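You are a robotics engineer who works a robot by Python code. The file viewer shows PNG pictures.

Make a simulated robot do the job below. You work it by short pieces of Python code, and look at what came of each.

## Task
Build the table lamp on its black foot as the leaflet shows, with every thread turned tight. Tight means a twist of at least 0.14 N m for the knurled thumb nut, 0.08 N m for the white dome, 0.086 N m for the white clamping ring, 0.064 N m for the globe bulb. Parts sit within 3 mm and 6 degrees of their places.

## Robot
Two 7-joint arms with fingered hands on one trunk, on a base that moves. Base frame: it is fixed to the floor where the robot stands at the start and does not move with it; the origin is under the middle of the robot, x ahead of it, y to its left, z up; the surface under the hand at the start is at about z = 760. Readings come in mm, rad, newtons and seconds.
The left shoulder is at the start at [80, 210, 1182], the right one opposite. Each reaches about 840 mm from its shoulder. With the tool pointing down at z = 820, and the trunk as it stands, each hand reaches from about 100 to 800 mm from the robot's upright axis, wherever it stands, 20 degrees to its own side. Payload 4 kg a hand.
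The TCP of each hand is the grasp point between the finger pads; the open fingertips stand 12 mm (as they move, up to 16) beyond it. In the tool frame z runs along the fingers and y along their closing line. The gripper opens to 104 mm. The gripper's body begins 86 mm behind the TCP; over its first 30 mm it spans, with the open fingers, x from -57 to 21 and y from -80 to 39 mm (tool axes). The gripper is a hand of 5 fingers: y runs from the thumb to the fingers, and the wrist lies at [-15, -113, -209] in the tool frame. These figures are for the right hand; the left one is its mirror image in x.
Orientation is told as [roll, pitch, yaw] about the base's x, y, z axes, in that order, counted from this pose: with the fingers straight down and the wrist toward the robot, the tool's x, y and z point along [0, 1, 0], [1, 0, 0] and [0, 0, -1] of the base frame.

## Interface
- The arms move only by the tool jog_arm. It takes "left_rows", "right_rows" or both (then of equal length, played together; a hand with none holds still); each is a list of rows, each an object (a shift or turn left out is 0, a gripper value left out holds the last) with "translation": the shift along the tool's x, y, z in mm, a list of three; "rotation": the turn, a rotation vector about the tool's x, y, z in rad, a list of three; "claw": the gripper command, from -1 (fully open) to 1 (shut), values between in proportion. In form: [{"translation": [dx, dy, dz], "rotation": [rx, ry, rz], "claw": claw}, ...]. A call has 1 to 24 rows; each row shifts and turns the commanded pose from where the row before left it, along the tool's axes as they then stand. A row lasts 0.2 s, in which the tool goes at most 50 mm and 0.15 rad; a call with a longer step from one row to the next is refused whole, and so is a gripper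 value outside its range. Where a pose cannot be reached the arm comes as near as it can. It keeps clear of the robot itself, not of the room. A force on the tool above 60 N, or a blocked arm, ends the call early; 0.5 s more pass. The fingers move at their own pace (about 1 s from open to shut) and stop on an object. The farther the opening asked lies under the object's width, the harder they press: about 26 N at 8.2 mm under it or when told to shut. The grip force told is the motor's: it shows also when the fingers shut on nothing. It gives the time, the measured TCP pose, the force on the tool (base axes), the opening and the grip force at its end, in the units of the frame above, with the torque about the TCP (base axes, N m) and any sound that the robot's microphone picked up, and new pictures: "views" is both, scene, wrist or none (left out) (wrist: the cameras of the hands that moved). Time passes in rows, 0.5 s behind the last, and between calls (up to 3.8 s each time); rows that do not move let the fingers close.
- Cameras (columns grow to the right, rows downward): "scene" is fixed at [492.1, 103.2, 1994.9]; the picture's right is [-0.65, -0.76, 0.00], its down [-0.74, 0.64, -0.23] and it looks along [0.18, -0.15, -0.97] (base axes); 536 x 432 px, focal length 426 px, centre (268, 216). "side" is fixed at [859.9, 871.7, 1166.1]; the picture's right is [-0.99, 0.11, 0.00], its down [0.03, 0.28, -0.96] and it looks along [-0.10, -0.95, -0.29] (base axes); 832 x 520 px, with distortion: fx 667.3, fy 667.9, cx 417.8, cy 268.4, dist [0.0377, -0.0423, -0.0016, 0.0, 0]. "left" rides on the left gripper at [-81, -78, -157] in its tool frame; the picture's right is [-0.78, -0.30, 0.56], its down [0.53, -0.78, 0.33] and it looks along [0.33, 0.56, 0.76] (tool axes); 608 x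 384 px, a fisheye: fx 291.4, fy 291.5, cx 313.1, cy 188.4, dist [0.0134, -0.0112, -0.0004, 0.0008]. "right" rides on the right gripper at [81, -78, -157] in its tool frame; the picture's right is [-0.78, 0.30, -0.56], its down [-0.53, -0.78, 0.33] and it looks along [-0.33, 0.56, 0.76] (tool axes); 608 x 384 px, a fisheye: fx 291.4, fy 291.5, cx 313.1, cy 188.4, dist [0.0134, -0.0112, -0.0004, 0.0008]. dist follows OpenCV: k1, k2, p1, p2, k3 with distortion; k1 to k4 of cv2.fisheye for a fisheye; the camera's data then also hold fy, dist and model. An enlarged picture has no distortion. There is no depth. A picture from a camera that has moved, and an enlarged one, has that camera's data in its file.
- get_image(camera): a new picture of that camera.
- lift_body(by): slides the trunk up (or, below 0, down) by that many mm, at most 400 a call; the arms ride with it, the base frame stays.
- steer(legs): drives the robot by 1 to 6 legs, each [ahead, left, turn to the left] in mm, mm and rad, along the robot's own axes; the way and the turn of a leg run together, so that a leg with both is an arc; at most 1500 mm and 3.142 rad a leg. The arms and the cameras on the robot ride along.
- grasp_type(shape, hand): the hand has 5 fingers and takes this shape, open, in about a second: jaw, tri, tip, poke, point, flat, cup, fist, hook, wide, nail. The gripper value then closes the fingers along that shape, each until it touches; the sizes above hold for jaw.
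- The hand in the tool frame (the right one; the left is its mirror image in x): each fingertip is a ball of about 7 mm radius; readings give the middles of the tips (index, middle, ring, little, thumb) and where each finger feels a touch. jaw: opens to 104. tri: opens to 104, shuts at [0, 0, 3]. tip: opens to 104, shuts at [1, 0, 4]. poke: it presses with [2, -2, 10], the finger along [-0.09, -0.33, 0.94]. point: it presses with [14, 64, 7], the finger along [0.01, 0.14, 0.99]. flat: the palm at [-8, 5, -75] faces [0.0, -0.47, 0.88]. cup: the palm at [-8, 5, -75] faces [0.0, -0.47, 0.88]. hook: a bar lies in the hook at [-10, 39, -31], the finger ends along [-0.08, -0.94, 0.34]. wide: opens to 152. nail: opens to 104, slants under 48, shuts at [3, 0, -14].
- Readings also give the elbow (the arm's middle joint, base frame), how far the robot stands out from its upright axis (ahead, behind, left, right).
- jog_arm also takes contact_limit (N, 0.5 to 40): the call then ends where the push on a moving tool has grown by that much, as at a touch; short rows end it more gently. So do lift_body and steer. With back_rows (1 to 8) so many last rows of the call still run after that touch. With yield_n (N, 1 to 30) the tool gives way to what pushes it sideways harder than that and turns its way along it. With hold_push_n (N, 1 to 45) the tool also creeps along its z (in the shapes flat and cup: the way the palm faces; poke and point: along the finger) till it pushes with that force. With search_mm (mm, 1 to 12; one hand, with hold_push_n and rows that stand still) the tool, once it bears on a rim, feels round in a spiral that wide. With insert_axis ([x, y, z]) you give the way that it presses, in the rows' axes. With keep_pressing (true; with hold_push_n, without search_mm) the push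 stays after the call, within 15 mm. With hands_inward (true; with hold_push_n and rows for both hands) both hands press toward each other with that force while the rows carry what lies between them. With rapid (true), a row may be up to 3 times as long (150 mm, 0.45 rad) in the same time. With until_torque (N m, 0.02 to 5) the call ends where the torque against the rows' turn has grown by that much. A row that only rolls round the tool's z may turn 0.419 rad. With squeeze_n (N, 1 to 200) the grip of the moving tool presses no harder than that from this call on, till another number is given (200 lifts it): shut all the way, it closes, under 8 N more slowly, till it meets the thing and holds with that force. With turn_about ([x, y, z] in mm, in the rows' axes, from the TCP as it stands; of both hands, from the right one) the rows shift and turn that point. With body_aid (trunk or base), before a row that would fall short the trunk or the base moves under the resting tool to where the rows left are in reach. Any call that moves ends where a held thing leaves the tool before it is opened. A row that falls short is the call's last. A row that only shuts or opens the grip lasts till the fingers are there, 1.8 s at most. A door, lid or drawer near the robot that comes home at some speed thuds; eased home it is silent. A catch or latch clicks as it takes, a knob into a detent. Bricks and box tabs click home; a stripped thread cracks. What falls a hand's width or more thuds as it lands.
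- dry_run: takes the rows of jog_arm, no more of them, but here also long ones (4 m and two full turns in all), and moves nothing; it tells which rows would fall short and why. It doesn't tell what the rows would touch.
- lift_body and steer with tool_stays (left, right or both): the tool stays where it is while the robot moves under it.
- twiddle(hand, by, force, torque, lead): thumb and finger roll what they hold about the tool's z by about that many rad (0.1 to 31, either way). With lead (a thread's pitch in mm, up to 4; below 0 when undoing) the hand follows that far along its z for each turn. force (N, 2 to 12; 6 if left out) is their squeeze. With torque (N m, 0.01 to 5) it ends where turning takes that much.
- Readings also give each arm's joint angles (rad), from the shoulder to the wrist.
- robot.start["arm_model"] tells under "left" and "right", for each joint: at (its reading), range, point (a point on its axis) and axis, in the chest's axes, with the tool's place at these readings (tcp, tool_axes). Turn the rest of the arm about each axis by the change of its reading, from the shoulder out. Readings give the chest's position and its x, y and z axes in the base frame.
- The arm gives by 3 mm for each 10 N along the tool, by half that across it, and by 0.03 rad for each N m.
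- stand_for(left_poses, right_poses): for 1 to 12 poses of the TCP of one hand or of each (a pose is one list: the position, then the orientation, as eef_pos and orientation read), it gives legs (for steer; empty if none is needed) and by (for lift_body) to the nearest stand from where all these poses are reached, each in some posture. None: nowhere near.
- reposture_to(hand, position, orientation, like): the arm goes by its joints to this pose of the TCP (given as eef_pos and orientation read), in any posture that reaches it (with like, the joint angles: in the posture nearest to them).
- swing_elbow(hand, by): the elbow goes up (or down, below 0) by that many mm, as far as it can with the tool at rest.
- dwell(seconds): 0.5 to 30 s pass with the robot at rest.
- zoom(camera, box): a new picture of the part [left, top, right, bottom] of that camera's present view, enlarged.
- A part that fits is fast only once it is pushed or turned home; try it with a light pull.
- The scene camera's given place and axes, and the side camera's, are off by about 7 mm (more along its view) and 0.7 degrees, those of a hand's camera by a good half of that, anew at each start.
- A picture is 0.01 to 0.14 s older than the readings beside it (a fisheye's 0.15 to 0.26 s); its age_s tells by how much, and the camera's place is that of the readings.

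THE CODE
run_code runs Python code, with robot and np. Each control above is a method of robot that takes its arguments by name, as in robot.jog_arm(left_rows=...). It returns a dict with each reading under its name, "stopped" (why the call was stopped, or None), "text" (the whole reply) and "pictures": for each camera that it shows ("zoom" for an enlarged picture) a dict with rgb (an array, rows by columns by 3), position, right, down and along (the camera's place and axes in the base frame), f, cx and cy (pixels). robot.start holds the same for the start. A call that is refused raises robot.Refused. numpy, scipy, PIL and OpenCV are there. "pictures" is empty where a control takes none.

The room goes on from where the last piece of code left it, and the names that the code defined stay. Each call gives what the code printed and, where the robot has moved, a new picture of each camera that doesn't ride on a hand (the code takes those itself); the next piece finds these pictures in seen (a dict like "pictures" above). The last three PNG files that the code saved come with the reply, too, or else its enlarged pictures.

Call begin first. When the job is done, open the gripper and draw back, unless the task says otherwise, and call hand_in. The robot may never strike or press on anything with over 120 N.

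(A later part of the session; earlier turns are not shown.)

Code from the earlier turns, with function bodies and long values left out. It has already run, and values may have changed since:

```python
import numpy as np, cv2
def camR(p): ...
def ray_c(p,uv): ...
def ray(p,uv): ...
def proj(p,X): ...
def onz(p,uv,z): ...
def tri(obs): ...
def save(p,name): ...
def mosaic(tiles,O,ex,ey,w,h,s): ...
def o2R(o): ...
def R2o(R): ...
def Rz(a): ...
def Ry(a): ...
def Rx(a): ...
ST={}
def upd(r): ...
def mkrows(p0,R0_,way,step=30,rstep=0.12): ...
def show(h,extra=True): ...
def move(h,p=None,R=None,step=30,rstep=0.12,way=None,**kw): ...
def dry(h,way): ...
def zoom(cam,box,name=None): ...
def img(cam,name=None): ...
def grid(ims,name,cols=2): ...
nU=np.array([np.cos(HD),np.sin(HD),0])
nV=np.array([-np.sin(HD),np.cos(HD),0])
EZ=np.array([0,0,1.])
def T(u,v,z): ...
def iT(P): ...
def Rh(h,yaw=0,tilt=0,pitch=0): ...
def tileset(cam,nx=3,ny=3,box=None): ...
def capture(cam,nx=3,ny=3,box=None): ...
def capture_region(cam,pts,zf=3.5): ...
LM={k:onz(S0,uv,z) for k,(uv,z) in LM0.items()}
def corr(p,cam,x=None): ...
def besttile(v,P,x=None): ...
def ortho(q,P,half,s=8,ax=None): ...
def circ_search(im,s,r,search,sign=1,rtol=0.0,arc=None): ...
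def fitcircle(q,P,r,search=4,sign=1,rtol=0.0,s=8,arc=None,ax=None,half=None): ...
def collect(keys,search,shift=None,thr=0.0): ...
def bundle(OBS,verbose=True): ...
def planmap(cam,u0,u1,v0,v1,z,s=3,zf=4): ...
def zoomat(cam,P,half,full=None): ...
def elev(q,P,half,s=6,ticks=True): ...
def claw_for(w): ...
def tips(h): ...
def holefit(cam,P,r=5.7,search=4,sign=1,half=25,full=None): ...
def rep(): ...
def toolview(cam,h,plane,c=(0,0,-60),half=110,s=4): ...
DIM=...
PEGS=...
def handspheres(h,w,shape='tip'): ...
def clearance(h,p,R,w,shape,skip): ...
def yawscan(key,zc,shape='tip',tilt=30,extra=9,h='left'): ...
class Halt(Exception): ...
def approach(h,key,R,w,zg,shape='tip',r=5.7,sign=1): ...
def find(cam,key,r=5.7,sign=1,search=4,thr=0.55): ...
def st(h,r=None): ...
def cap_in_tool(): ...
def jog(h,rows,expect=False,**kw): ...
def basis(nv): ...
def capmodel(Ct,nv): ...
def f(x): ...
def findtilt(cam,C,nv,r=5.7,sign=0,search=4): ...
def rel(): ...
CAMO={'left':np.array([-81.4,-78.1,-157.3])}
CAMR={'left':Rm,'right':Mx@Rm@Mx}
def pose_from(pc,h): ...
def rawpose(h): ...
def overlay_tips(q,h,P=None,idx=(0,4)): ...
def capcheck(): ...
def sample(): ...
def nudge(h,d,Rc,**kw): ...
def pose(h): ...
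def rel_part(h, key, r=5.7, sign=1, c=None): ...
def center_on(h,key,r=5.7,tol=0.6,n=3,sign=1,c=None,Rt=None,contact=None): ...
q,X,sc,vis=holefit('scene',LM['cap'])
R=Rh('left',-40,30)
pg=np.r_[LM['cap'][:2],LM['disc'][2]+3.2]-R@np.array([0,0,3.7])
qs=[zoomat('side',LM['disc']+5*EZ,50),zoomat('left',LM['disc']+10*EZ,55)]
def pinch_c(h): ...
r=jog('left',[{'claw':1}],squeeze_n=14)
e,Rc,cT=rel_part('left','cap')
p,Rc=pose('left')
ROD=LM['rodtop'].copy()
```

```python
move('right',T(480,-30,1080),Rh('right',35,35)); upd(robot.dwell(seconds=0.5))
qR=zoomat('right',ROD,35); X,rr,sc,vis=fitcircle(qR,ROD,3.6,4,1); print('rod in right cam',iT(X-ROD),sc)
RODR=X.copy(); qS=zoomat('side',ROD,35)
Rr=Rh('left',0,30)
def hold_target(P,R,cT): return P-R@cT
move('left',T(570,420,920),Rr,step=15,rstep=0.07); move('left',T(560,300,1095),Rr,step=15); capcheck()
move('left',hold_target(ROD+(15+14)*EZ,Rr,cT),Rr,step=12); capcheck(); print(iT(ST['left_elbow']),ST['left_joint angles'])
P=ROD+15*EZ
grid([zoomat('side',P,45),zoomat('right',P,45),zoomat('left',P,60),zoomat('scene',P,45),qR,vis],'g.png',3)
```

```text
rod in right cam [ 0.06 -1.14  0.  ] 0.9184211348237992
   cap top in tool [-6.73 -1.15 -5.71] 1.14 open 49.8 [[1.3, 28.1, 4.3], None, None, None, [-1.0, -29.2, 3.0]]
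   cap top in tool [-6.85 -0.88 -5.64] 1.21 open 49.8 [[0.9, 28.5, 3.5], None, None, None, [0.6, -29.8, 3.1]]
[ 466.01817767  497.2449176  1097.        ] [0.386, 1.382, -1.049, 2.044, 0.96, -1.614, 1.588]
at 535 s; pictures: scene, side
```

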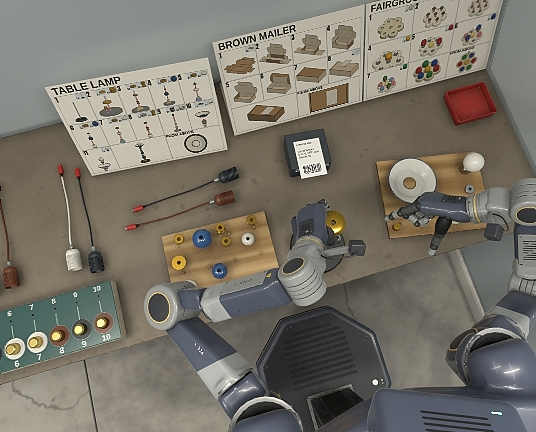

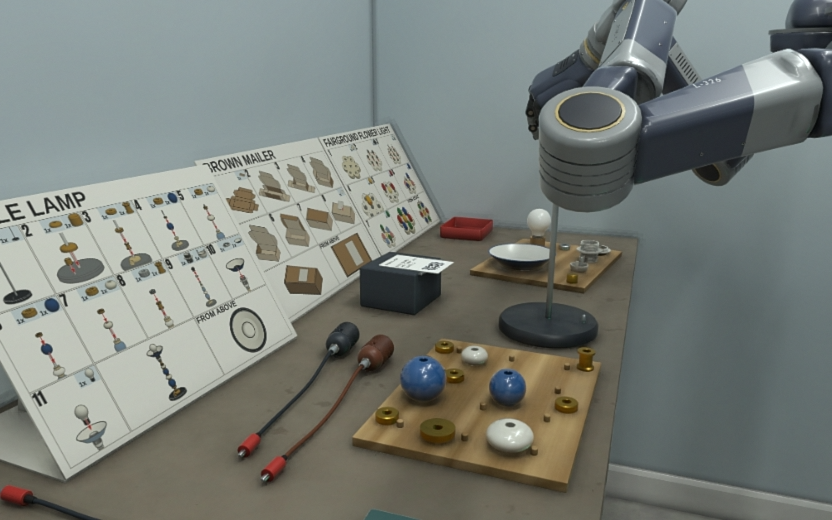

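View /workdir/runs/start0/g.png

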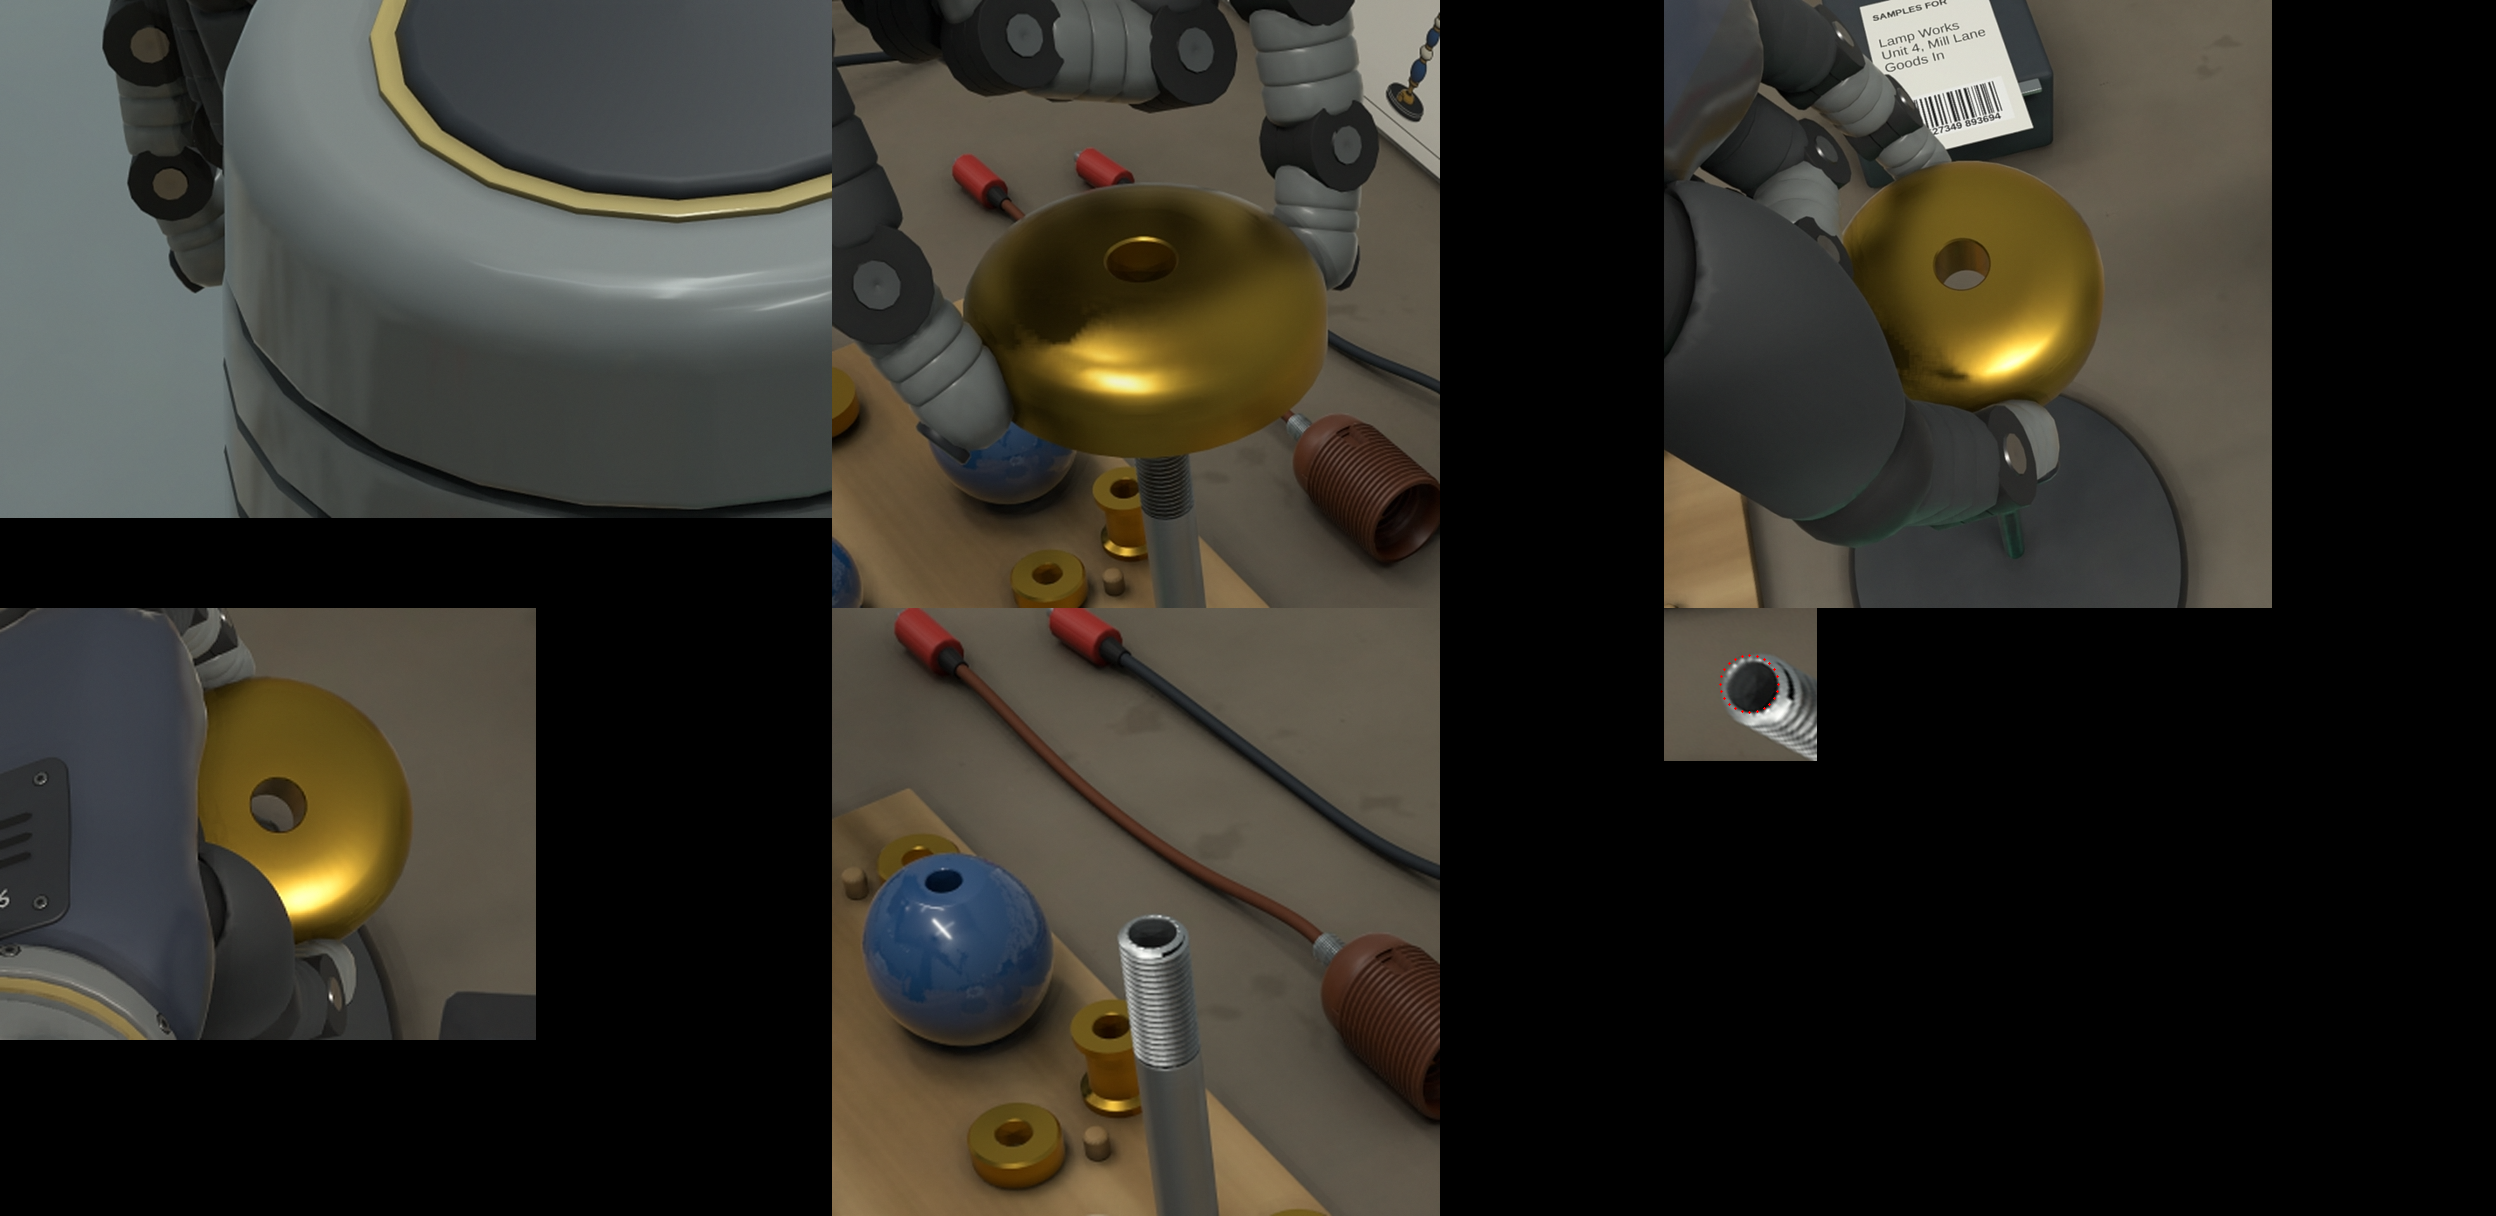

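```python
p,Rc=pose('left'); move('left',p+20*EZ+100*nV,step=12)
r=upd(robot.lift_body(by=70,tool_stays='both')); print(r['stopped'],r['chest position'],iT(r['left_elbow']))
upd(robot.dwell(seconds=0.5))
ANCH={}
def anchor(cam,P,r=3.2,sign=1,rtol=0.3):
    q=zoomat(cam,P,20); X,rr,sc,vis=fitcircle(q,P,r,3,sign,rtol=rtol,s=16)
    ANCH[cam]=(np.asarray(P)-X,q['position'].copy(),camR(q)); print(cam,'anchor',iT(P-X).round(2),'r %.2f sc %.2f'%(rr,sc)); return vis
v1=anchor('scene',ROD); v2=anchor('right',ROD)
def aq(cam,P,half):
    q=zoomat(cam,P,half); s,pos,Rc=ANCH[cam]
    moved=np.linalg.norm(q['position']-pos)
    if moved>0.3: print('   (%s cam reading moved %.2f)'%(cam,moved))
    q['position']=pos+s; q['right'],q['down'],q['along']=Rc
    return q
def hole3d(P,r=5.6,search=5,cams=('scene','right')):
    obs=[];vs=[];scs=[]
    for cam in cams:
        q=aq(cam,P,30); X,rr,sc,vis=fitcircle(q,P,r,search,0,rtol=0.25,s=10); obs.append((q,proj(q,X))); vs.append(vis); scs.append(round(sc,2))
    X,e=tri(obs); return X,scs,round(e[0],2),vs
move('left',hold_target(ROD+(15+8)*EZ,Rr,cT),Rr,step=10)
X,scs,e,vs=hole3d(ROD+23*EZ); print(iT(X-ROD).round(2),scs,e)
grid([v1,v2]+vs,'g.png',4)
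```

```text
None [182.8, 92.4, 1229.1] [ 374.70649641  574.98574899 1092.1       ]
scene anchor [0.14 0.38 0.  ] r 3.25 sc 1.29
right anchor [1.5  0.74 0.  ] r 3.15 sc 1.32
   (right cam reading moved 0.45)
[ 0.6  -1.13 24.  ] [1.22, 1.26] 0.22
at 551 s; pictures: scene, side, g.png
```

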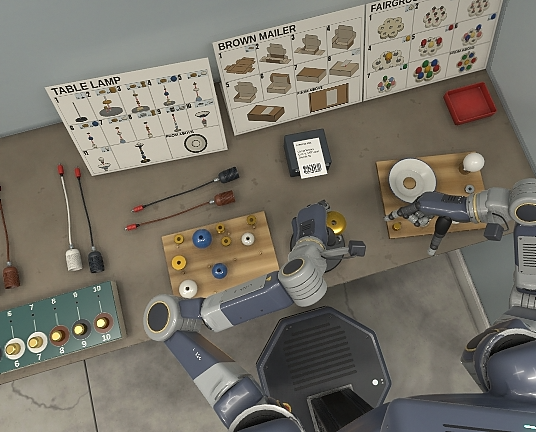

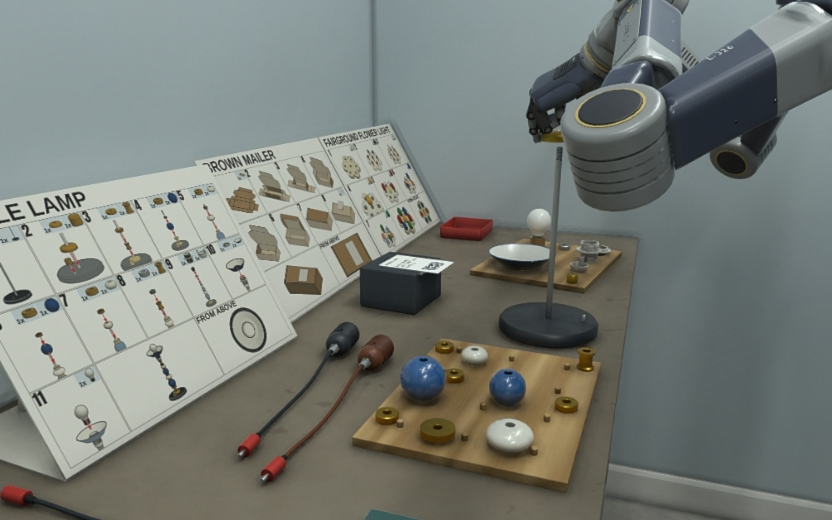

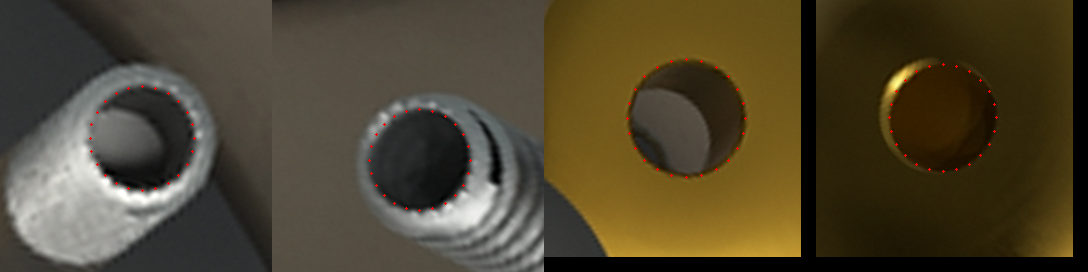

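```python
def align(h,H,gap,P0=None,n=5,tol=0.3,r=5.6):
    _,Rc=pose(h); P=ROD+(H+gap)*EZ if P0 is None else P0
    for i in range(n+1):
        X,scs,e,vs=hole3d(P,r); d=ROD+(H+gap)*EZ-X
        print('  off',iT(-d).round(2),scs,e)
        if min(scs)<0.6 or e>0.8: grid(vs,'bad.png'); raise Halt('hole not seen well')
        if (np.linalg.norm(d[:2])<tol and abs(d[2])<1.5) or i==n: return X
        nudge(h,d,Rc,contact_limit=2); P=ROD+(H+gap)*EZ
X=align('left',15,3,X)
_,Rc=pose('left'); dn=Rc.T@(-EZ)
r=jog('left',[{'translation':list(dn*1.0)}]*12,contact_limit=1.8,expect=True); st('left',r)
r=upd(robot.dwell(seconds=1)); print(r['left_mean force'])
X,scs,e,vs=hole3d(ROD+6*EZ); print(iT(X-ROD).round(2),scs,e)
grid([zoomat('right',ROD+5*EZ,40),zoomat('left',ROD+5*EZ,45)],'g.png',2)
```

```text
(right cam reading moved 0.45)
  off [ 0.52 -0.94  5.93] [1.18, 1.28] 0.16
   (right cam reading moved 0.45)
  off [-0.37  0.57  0.23] [1.32, 1.31] 0.16
   (right cam reading moved 0.46)
  off [ 0.75  0.16 -0.78] [1.33, 1.34] 0.17
   (right cam reading moved 0.45)
  off [-0.3  -0.69  0.05] [1.26, 1.29] 0.11
   (right cam reading moved 0.45)
  off [0.09 0.09 0.23] [1.29, 1.31] 0.17
left pos [ 547.8 -124.9 1054.4] ori [-0.524 -0.003 -0.441] F [0.2, 0.1, 0.1] T [-0.05, 0.01, -0.03] open 49.3 gf 14.2
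   tips [-0.4, 32.1, 3.1] [10.0, -3.2, -58.2] [1.2, -34.0, 3.9] touch [[1.2, 29.8, 4.9], None, None, None, [0.2, -28.7, 3.0]] meanF None
[0.12, 0.07, -0.75]
   (right cam reading moved 0.45)
[0.25 0.12 5.55] [1.24, 1.19] 0.22
at 576 s; pictures: scene, side, g.png
```

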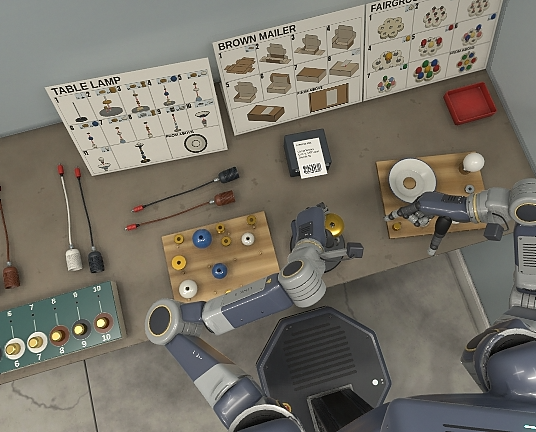

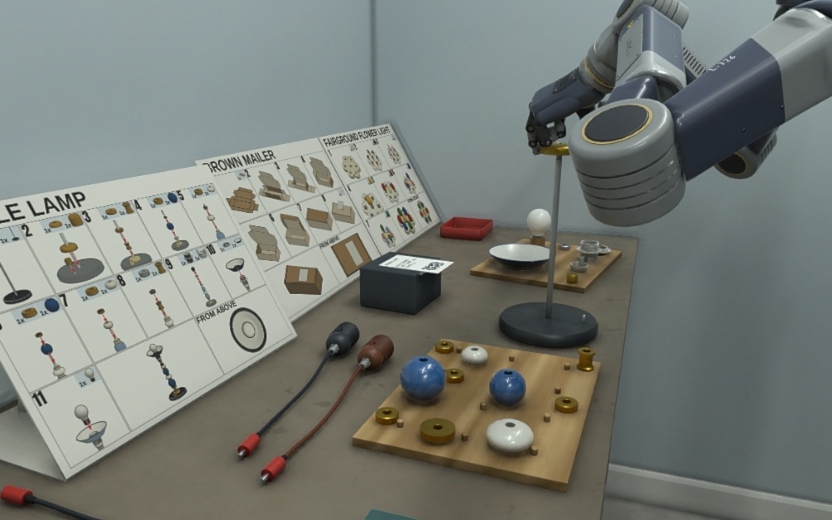

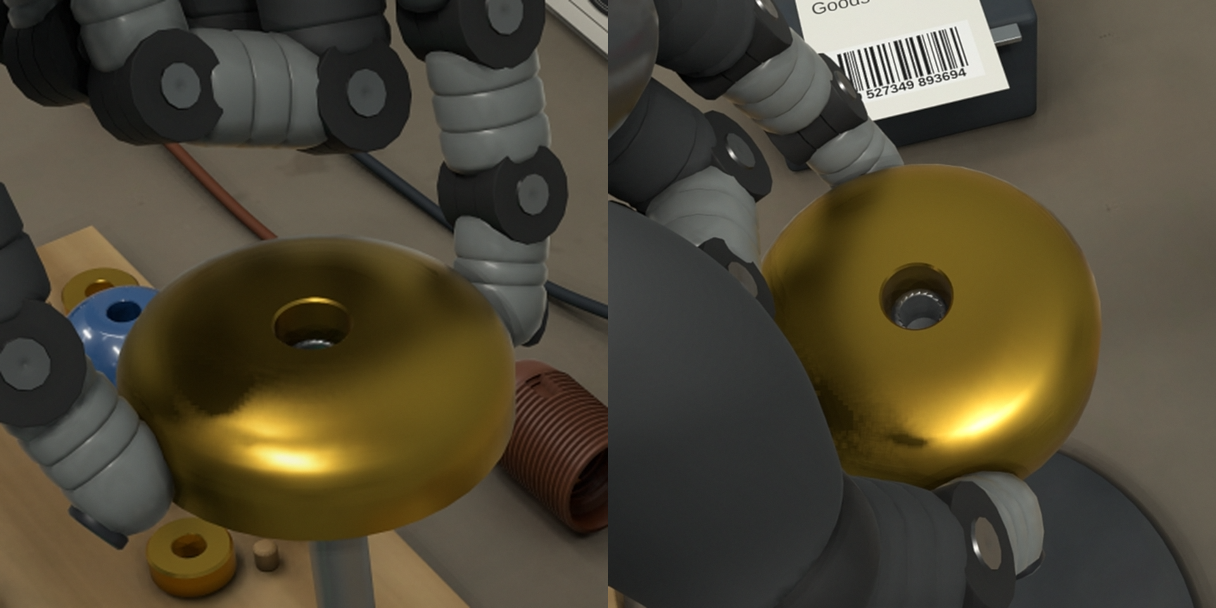

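```python
def meanF(h,t=0.8):
    r=upd(robot.dwell(seconds=t)); return np.array(r[h+'_mean force'])
def slide(h,zstop,stage=25,step=5,lim=2.5,F0=None):
    for k in range(30):
        p,Rc=pose(h); rem=p[2]-zstop
        if rem<1.5: return
        L=min(stage,rem); n=int(np.ceil(L/step)); dn=Rc.T@(-EZ)
        r=jog(h,[{'translation':list(dn*L/n)}]*n,contact_limit=lim,expect=True)
        F=meanF(h); Fl=F-(0 if F0 is None else F0); Fl[2]=0; f=np.linalg.norm(Fl)
        print('  z %.0f'%ST[h+'_eef_pos'][2],'F uvz',iT(F).round(2),'elbow',iT(ST[h+'_elbow']).round())
        if F[2]>3: raise Halt('jam')
        if f>0.45: nudge(h,Fl/f*min(0.45+0.2*f,1.2),Rc)
        if ST[h+'_elbow'][2]<885: raise Halt('elbow low')
slide('left',930)
P=pose('left')[0]
grid([zoomat('side',P+50*EZ,110),zoomat('left',P,45)],'g.png',2)
```

```text
z 1031 F uvz [ 0.18  0.12 -0.94] elbow [ 418.  510. 1073.]
  z 1004 F uvz [-0.1   0.19 -0.36] elbow [ 403.  514. 1057.]
  z 980 F uvz [-0.17 -0.34 -0.24] elbow [ 389.  516. 1046.]
  z 955 F uvz [-0.38  0.07 -0.55] elbow [ 374.  523. 1033.]
  z 930 F uvz [ 0.19 -0.07 -0.42] elbow [ 360.  523. 1029.]
at 597 s; pictures: scene, side, g.png
```

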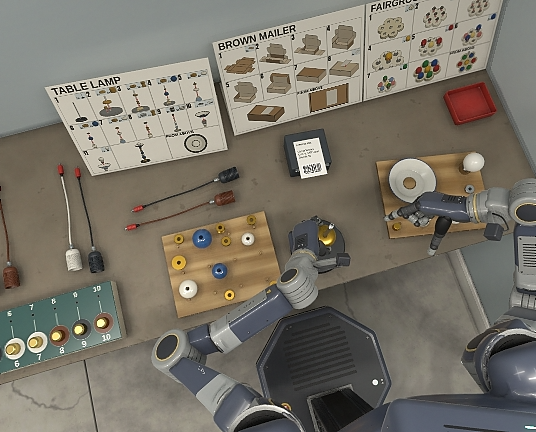

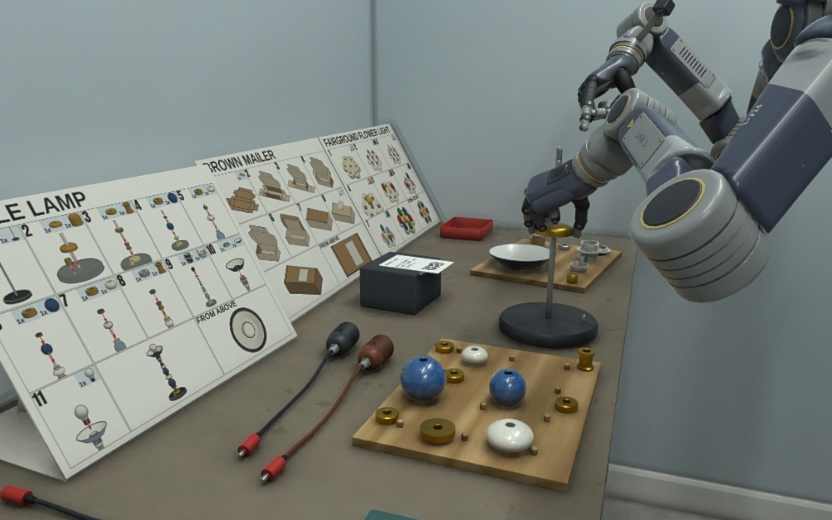

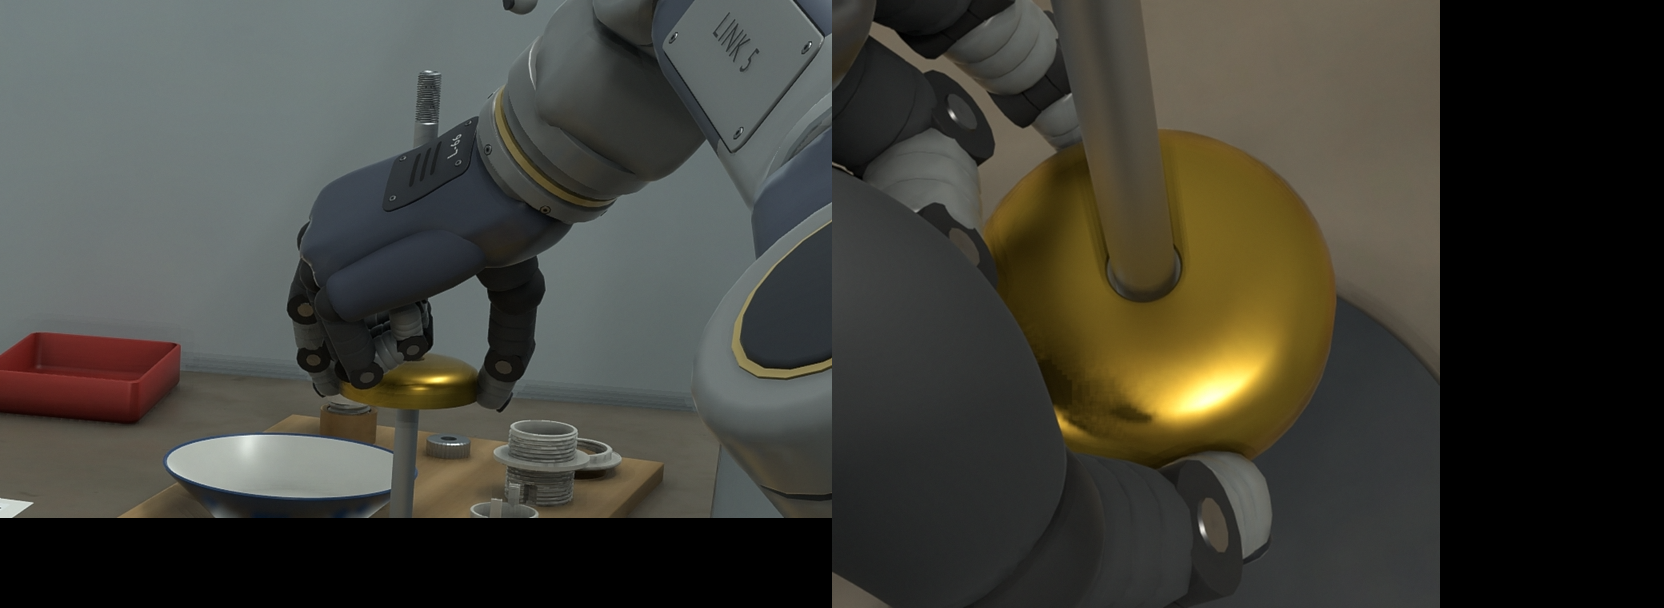

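```python
def spin(h,deg,c,rstep=0.05,**kw):
    # turn about the vertical through tool point c
    _,Rc=pose(h); ax=Rc.T@EZ; n=int(np.ceil(abs(np.radians(deg))/rstep))
    return jog(h,[{'rotation':list(ax*np.radians(deg)/n)}]*n,turn_about=[float(t) for t in c],**kw)
spin('left',-25,cT,contact_limit=3); print(iT(meanF('left')))
slide('left',802)
_,Rc=pose('left'); dn=Rc.T@(-EZ)
r=jog('left',[{'translation':list(dn*1.0)}]*14,contact_limit=2,expect=True); st('left',r)
P=np.r_[ROD[:2],790]
grid([zoomat('side',P,60),zoomat('left',P,60),zoomat('right',P,70)],'g.png',3)
```

```text
[-0.14828657 -0.03756451 -0.25      ]
  z 906 F uvz [ 0.19  0.04 -0.29] elbow [ 384.  560. 1084.]
  z 880 F uvz [-0.2   0.16 -0.6 ] elbow [ 375.  556. 1066.]
  z 856 F uvz [ 0.23 -0.01 -0.48] elbow [ 372.  550. 1061.]
  z 831 F uvz [ 0.16 -0.15 -0.76] elbow [ 366.  545. 1052.]
  z 806 F uvz [-0.04 -0.25 -0.39] elbow [ 359.  541. 1042.]
  z 802 F uvz [-0.44  0.08 -0.51] elbow [ 357.  542. 1040.]
STOPPED: stopped in row 9 (left hand): the force on the tool changed by as much as was asked; the commanded pose now li
left pos [ 548.4 -125.5  795. ] ori [-0.528  0.    -0.879] F [0.7, 0.2, 0.2] T [0.0, -0.02, -0.01] open 49.9 gf 14.3
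   tips [0.3, 32.8, 3.5] [10.0, -3.2, -58.2] [0.2, -34.2, 2.8] touch [[1.2, 29.5, 3.8], None, None, None, [0.1, -29.1, 2.9]] meanF None
at 628 s; pictures: scene, side
```

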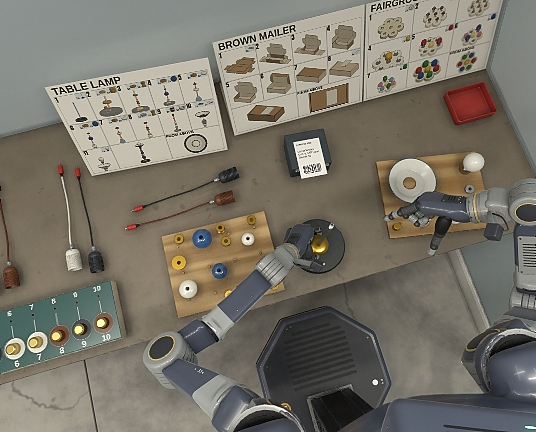

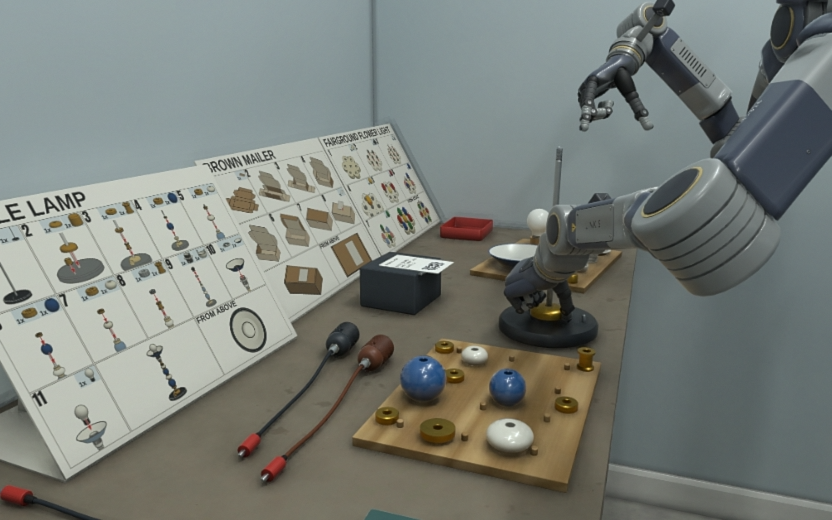

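```python
def retreat(h,L=70,then=50):
    p,Rc=pose(h); z=Rc[:,2]; hz=-z.copy(); hz[2]=0; hz/=np.linalg.norm(hz)
    d=(hz+0.8*EZ); d/=np.linalg.norm(d)
    move(h,p+25*d,step=5,contact_limit=3); move(h,way=[(p+L*d,None),(p+L*d+then*(hz+EZ),None)],step=20)
_,Rc=pose('left'); nudge('left',0.7*EZ,Rc)
r=jog('left',[{'claw':claw_for(68)}]); st('left',r); print([ (k,r[k]) for k in r if 'sound' in k])
retreat('left'); DONE=['cap']
P=np.r_[ROD[:2],790]
v1=anchor('scene',ROD)
grid([elev(zoomat('side',P,70),P,60,5),zoomat('right',P,70)],'g.png',2)
```

```text
left pos [ 548.5 -125.5  795.3] ori [-0.53  -0.001 -0.879] F [0.5, -0.4, -0.6] T [0.01, 0.03, -0.03] open 70.1 gf 0.1
   tips [-0.9, 40.7, 4.3] [9.5, -3.4, -48.0] [-0.5, -42.8, 2.8] touch None meanF [0.13, -0.19, -0.43]
[]
scene anchor [0.14 0.38 0.  ] r 3.25 sc 1.30
at 641 s; pictures: scene, side, g.png
```

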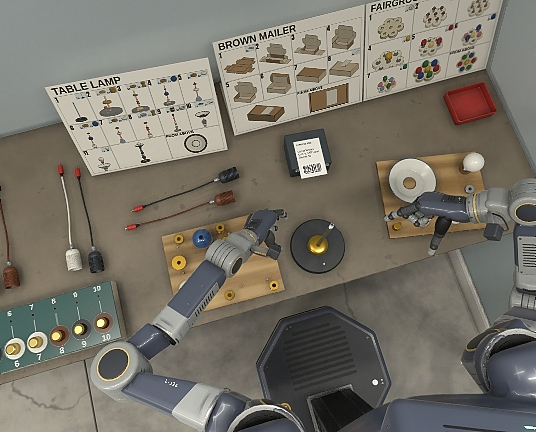

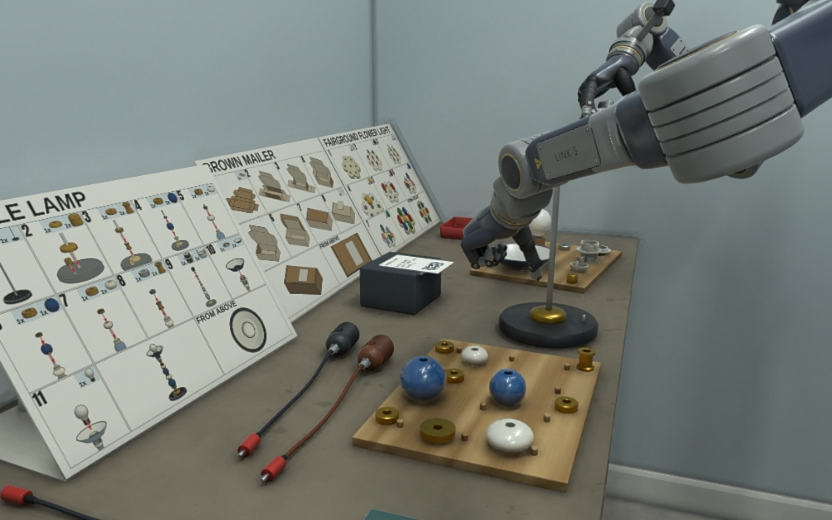

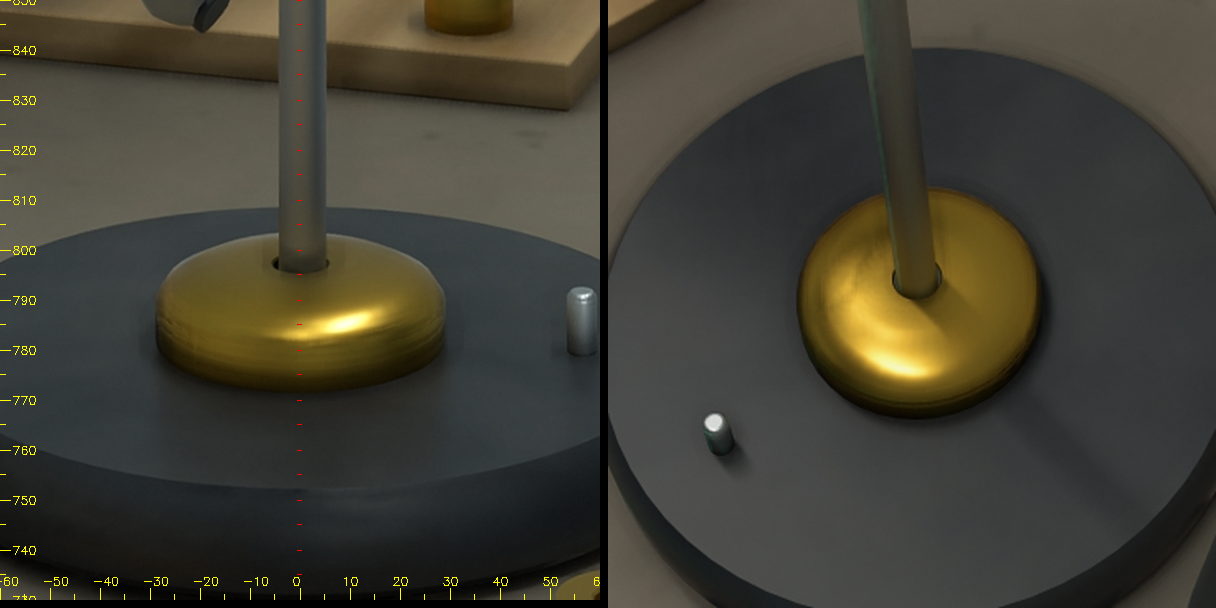

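```python
move('left',T(640,520,1100),Rh('left',0,20))
DIM.update(dome=(18,25,'c'),socket=(27,42,'c'),clamp=(28,11,'c'),nut=(13,10,'c'),shade=(72,30,'c'),knob=(11,16.5,'c'))
PEGS.append(T(547,-131.5,0))
yawscan('knob',783.5,tilt=20,h='right')
Rk=Rh('right',10,20)
for yaw in [-30,-20,-10,0]:
    Rt=Rh('right',yaw,20); print(yaw,clearance('right',np.r_[LM['shaft'][:2],794]-Rt@np.array([0,0,3.7]),Rt,32,'tip',DONE+['knob'])) 
S=handspheres('right',32)
for yaw in [-30,-20,-10,0]:
    Rt=Rh('right',yaw,20); X=np.r_[LM['shaft'][:2],794]-Rt@np.array([0,0,3.7])+S[:,:3]@Rt.T; print(yaw,'rod',(np.hypot(*(X[:,:2]-ROD[:2]).T)-S[:,3]-5).min().round(1))
move('right',T(540,-110,950),Rk)
jog('right',[{'claw':claw_for(31)}],squeeze_n=200)
pg=np.r_[LM['knob'][:2],783.5]-Rk@np.array([0,0,3.7])
move('right',pg+25*EZ,Rk,step=20)
print(center_on('right','knob',9.2,sign=0,n=2))
qs=[zoomat('side',LM['knob']+10*EZ,45),zoomat('right',LM['knob']+10*EZ,45),zoomat('scene',LM['knob']+10*EZ,45)]; grid([overlay_tips(q,'right') for q in qs],'g.png')
```

```text
knob -80:-3 -70:-4 -60:-4 -50:-3 -40:-1 -30:2 -20:5 -10:8 0:10 10:13 20:14 30:10 40:9 50:9 60:8 70:5 80:2
-30 (np.float64(4.018092213764248), 'foot')
-20 (np.float64(4.018092213764248), 'foot')
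-10 (np.float64(4.018092213764248), 'foot')
0 (np.float64(4.018092213764248), 'foot')
-30 rod 25.4
-20 rod 20.7
-10 rod 15.5
0 rod 9.6
  err uv [ 1.3 -0.6] top above pinch -19.8
  err uv [-0.34  1.29] top above pinch -20.5
  err uv [ 0.44 -0.13] top above pinch -20.0
-20.033576013661445
at 655 s; pictures: scene, side, g.png
```

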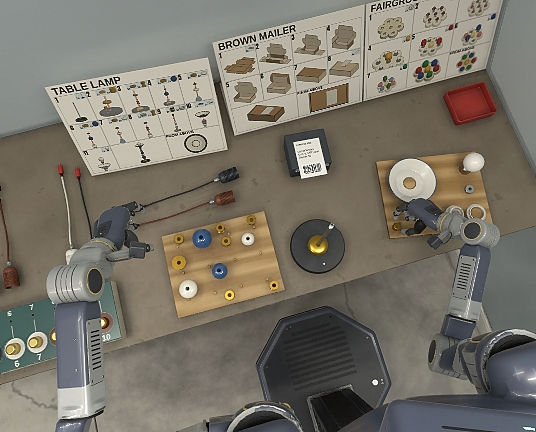

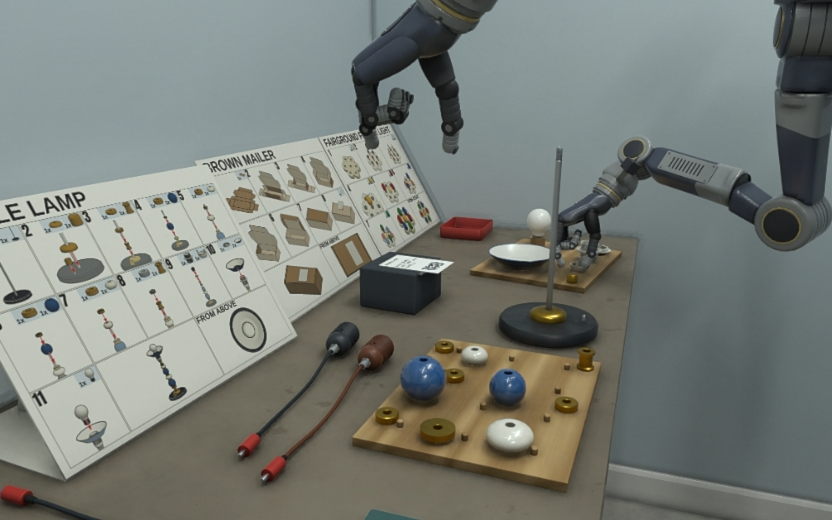

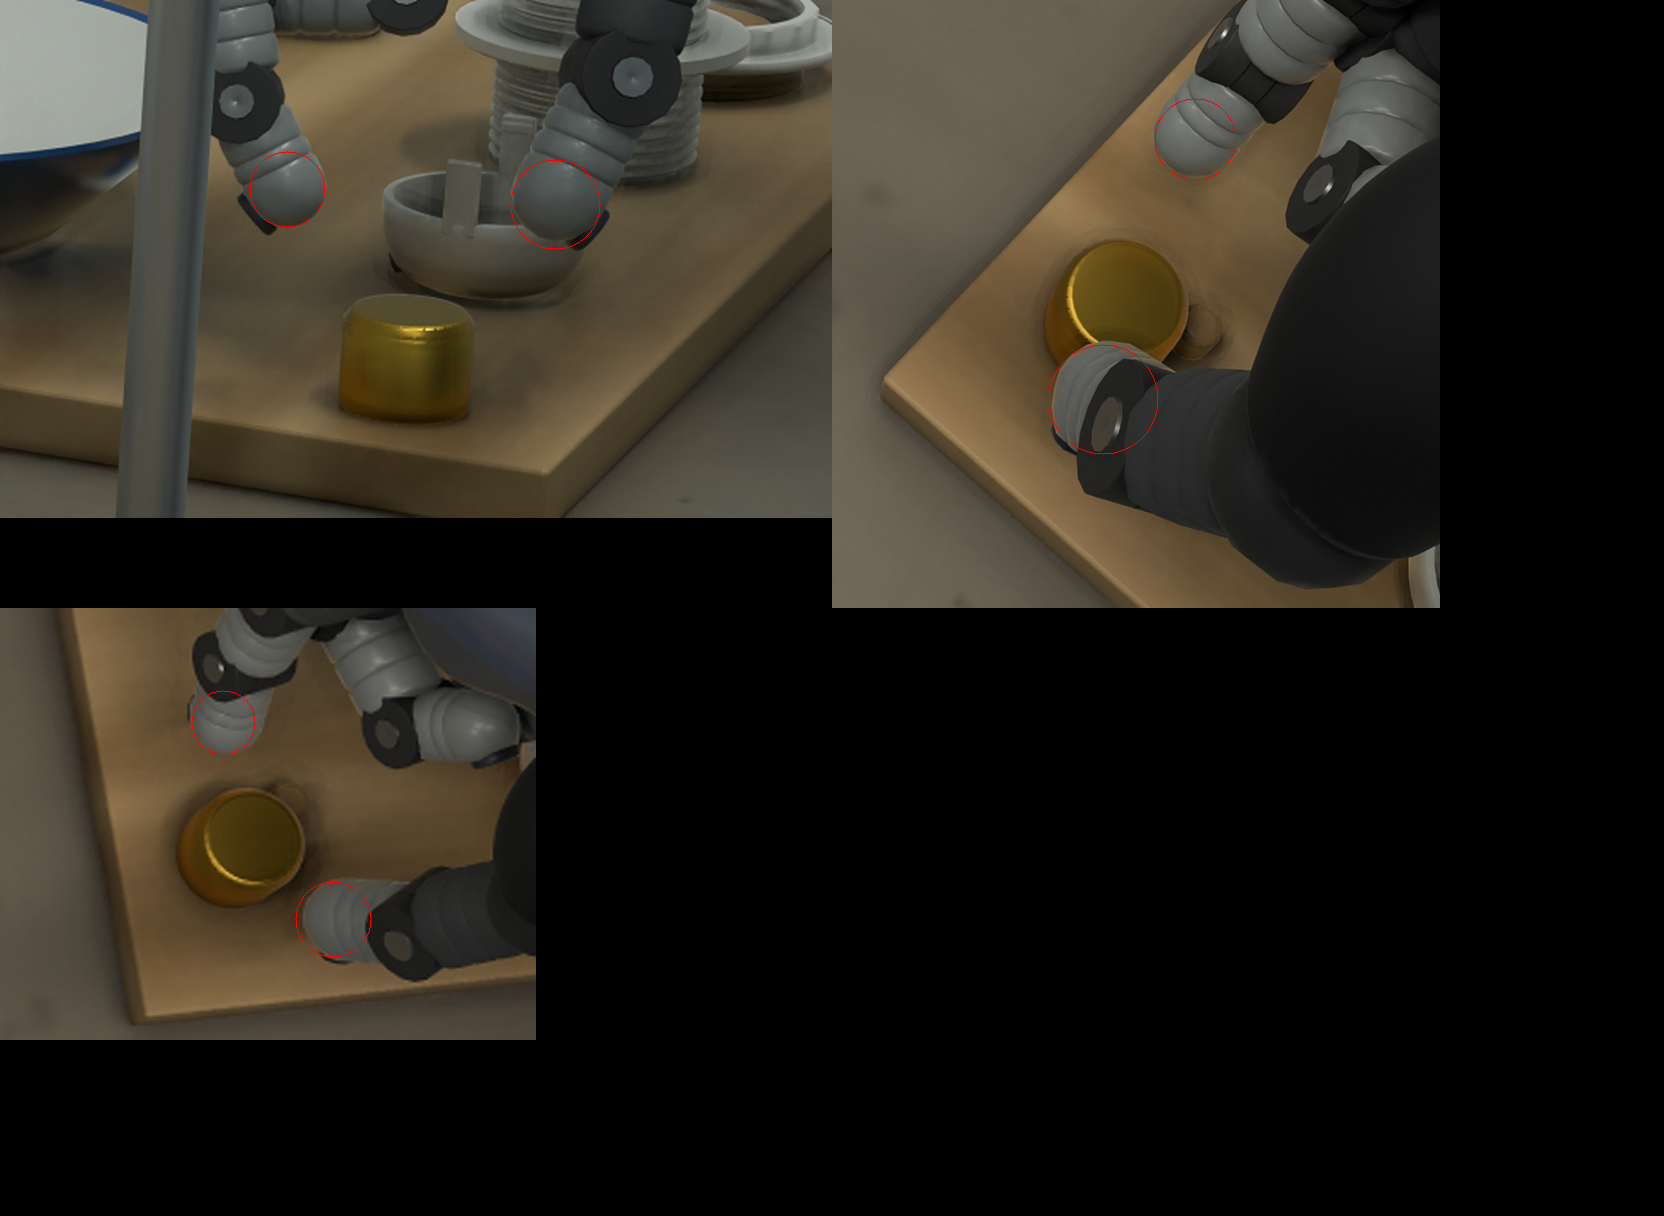

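```python
p,Rc=pose('right'); move('right',np.r_[p[:2],pg[2]],step=4,contact_limit=2.5)
print(center_on('right','knob',9.2,sign=0,n=2,contact=2.5))
r=jog('right',[{'claw':1}],squeeze_n=6); r=jog('right',[{'claw':1}],squeeze_n=14); st('right',r)
e,Rc,cK=rel_part('right','knob',9.2,0); print(cK.round(2))
p,Rc=pose('right'); move('right',p+15*EZ,step=3); move('right',p+45*EZ,step=10); st('right')
SH=LM['shaft'].copy(); v1=anchor('scene',SH,2.2,-1)
Rs=Rh('right',-15,20)
tg=SH+(16.5+10)*EZ-Rs@cK
print(dry('right',[(tg-60*nV+10*EZ,Rs),(tg,Rs),(tg-22*EZ,Rs)])[:100])
move('right',tg-60*nV+10*EZ,Rs,step=15); move('right',tg,Rs,step=6,contact_limit=2.5); st('right')
P=SH+15*EZ
grid([elev(zoomat('side',P,35),P,30,10),zoomat('right',P,40),zoomat('scene',P,35),v1],'g.png')
```

```text
err uv [-0.57 -0.3 ] top above pinch 5.4
  err uv [ 0.11 -0.13] top above pinch 5.2
5.162123652809669
right pos [ 435.1 -340.2  788. ] ori [ 0.351  0.002 -0.273] F [0.1, 0.2, 0.8] T [-0.02, 0.03, -0.04] open 16.8 gf 14.3
   tips [-0.7, 14.0, 4.2] [-8.1, -1.5, -57.7] [-0.5, -17.2, 3.0] touch [[-0.6, 10.4, 4.0], None, None, None, [-0.1, -12.0, 2.5]] meanF [-0.03, 0.01, 0.56]
[ 1.76 -0.52 -1.44]
right pos [ 436.2 -340.3  831.9] ori [ 0.349  0.001 -0.276] F [0.9, 0.0, -0.2] T [-0.01, 0.03, -0.02] open 16.5 gf 14.3
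   tips [-0.7, 14.0, 4.2] [-8.1, -1.5, -57.7] [0.7, -16.2, 2.7] touch [[0.2, 9.5, 4.3], None, None, None, [-0.3, -11.0, 2.4]] meanF None
scene anchor [0.14 0.14 0.  ] r 2.15 sc 1.11
every row is in reach
right fingertips at the last pose, as now bent (base frame): [[506.0, -112.0, 
right pos [ 493.3 -104.1  819.6] ori [ 0.348  0.004 -0.701] F [0.1, -0.3, -0.1] T [0.0, 0.03, 0.0] open 16.5 gf 13.7
   tips [-0.7, 14.0, 4.2] [-8.1, -1.5, -57.7] [0.7, -16.2, 2.7] touch [[0.5, 11.5, 4.5], None, None, None, [0.5, -11.0, 2.9]] meanF None
at 669 s; pictures: scene, side, g.png
```

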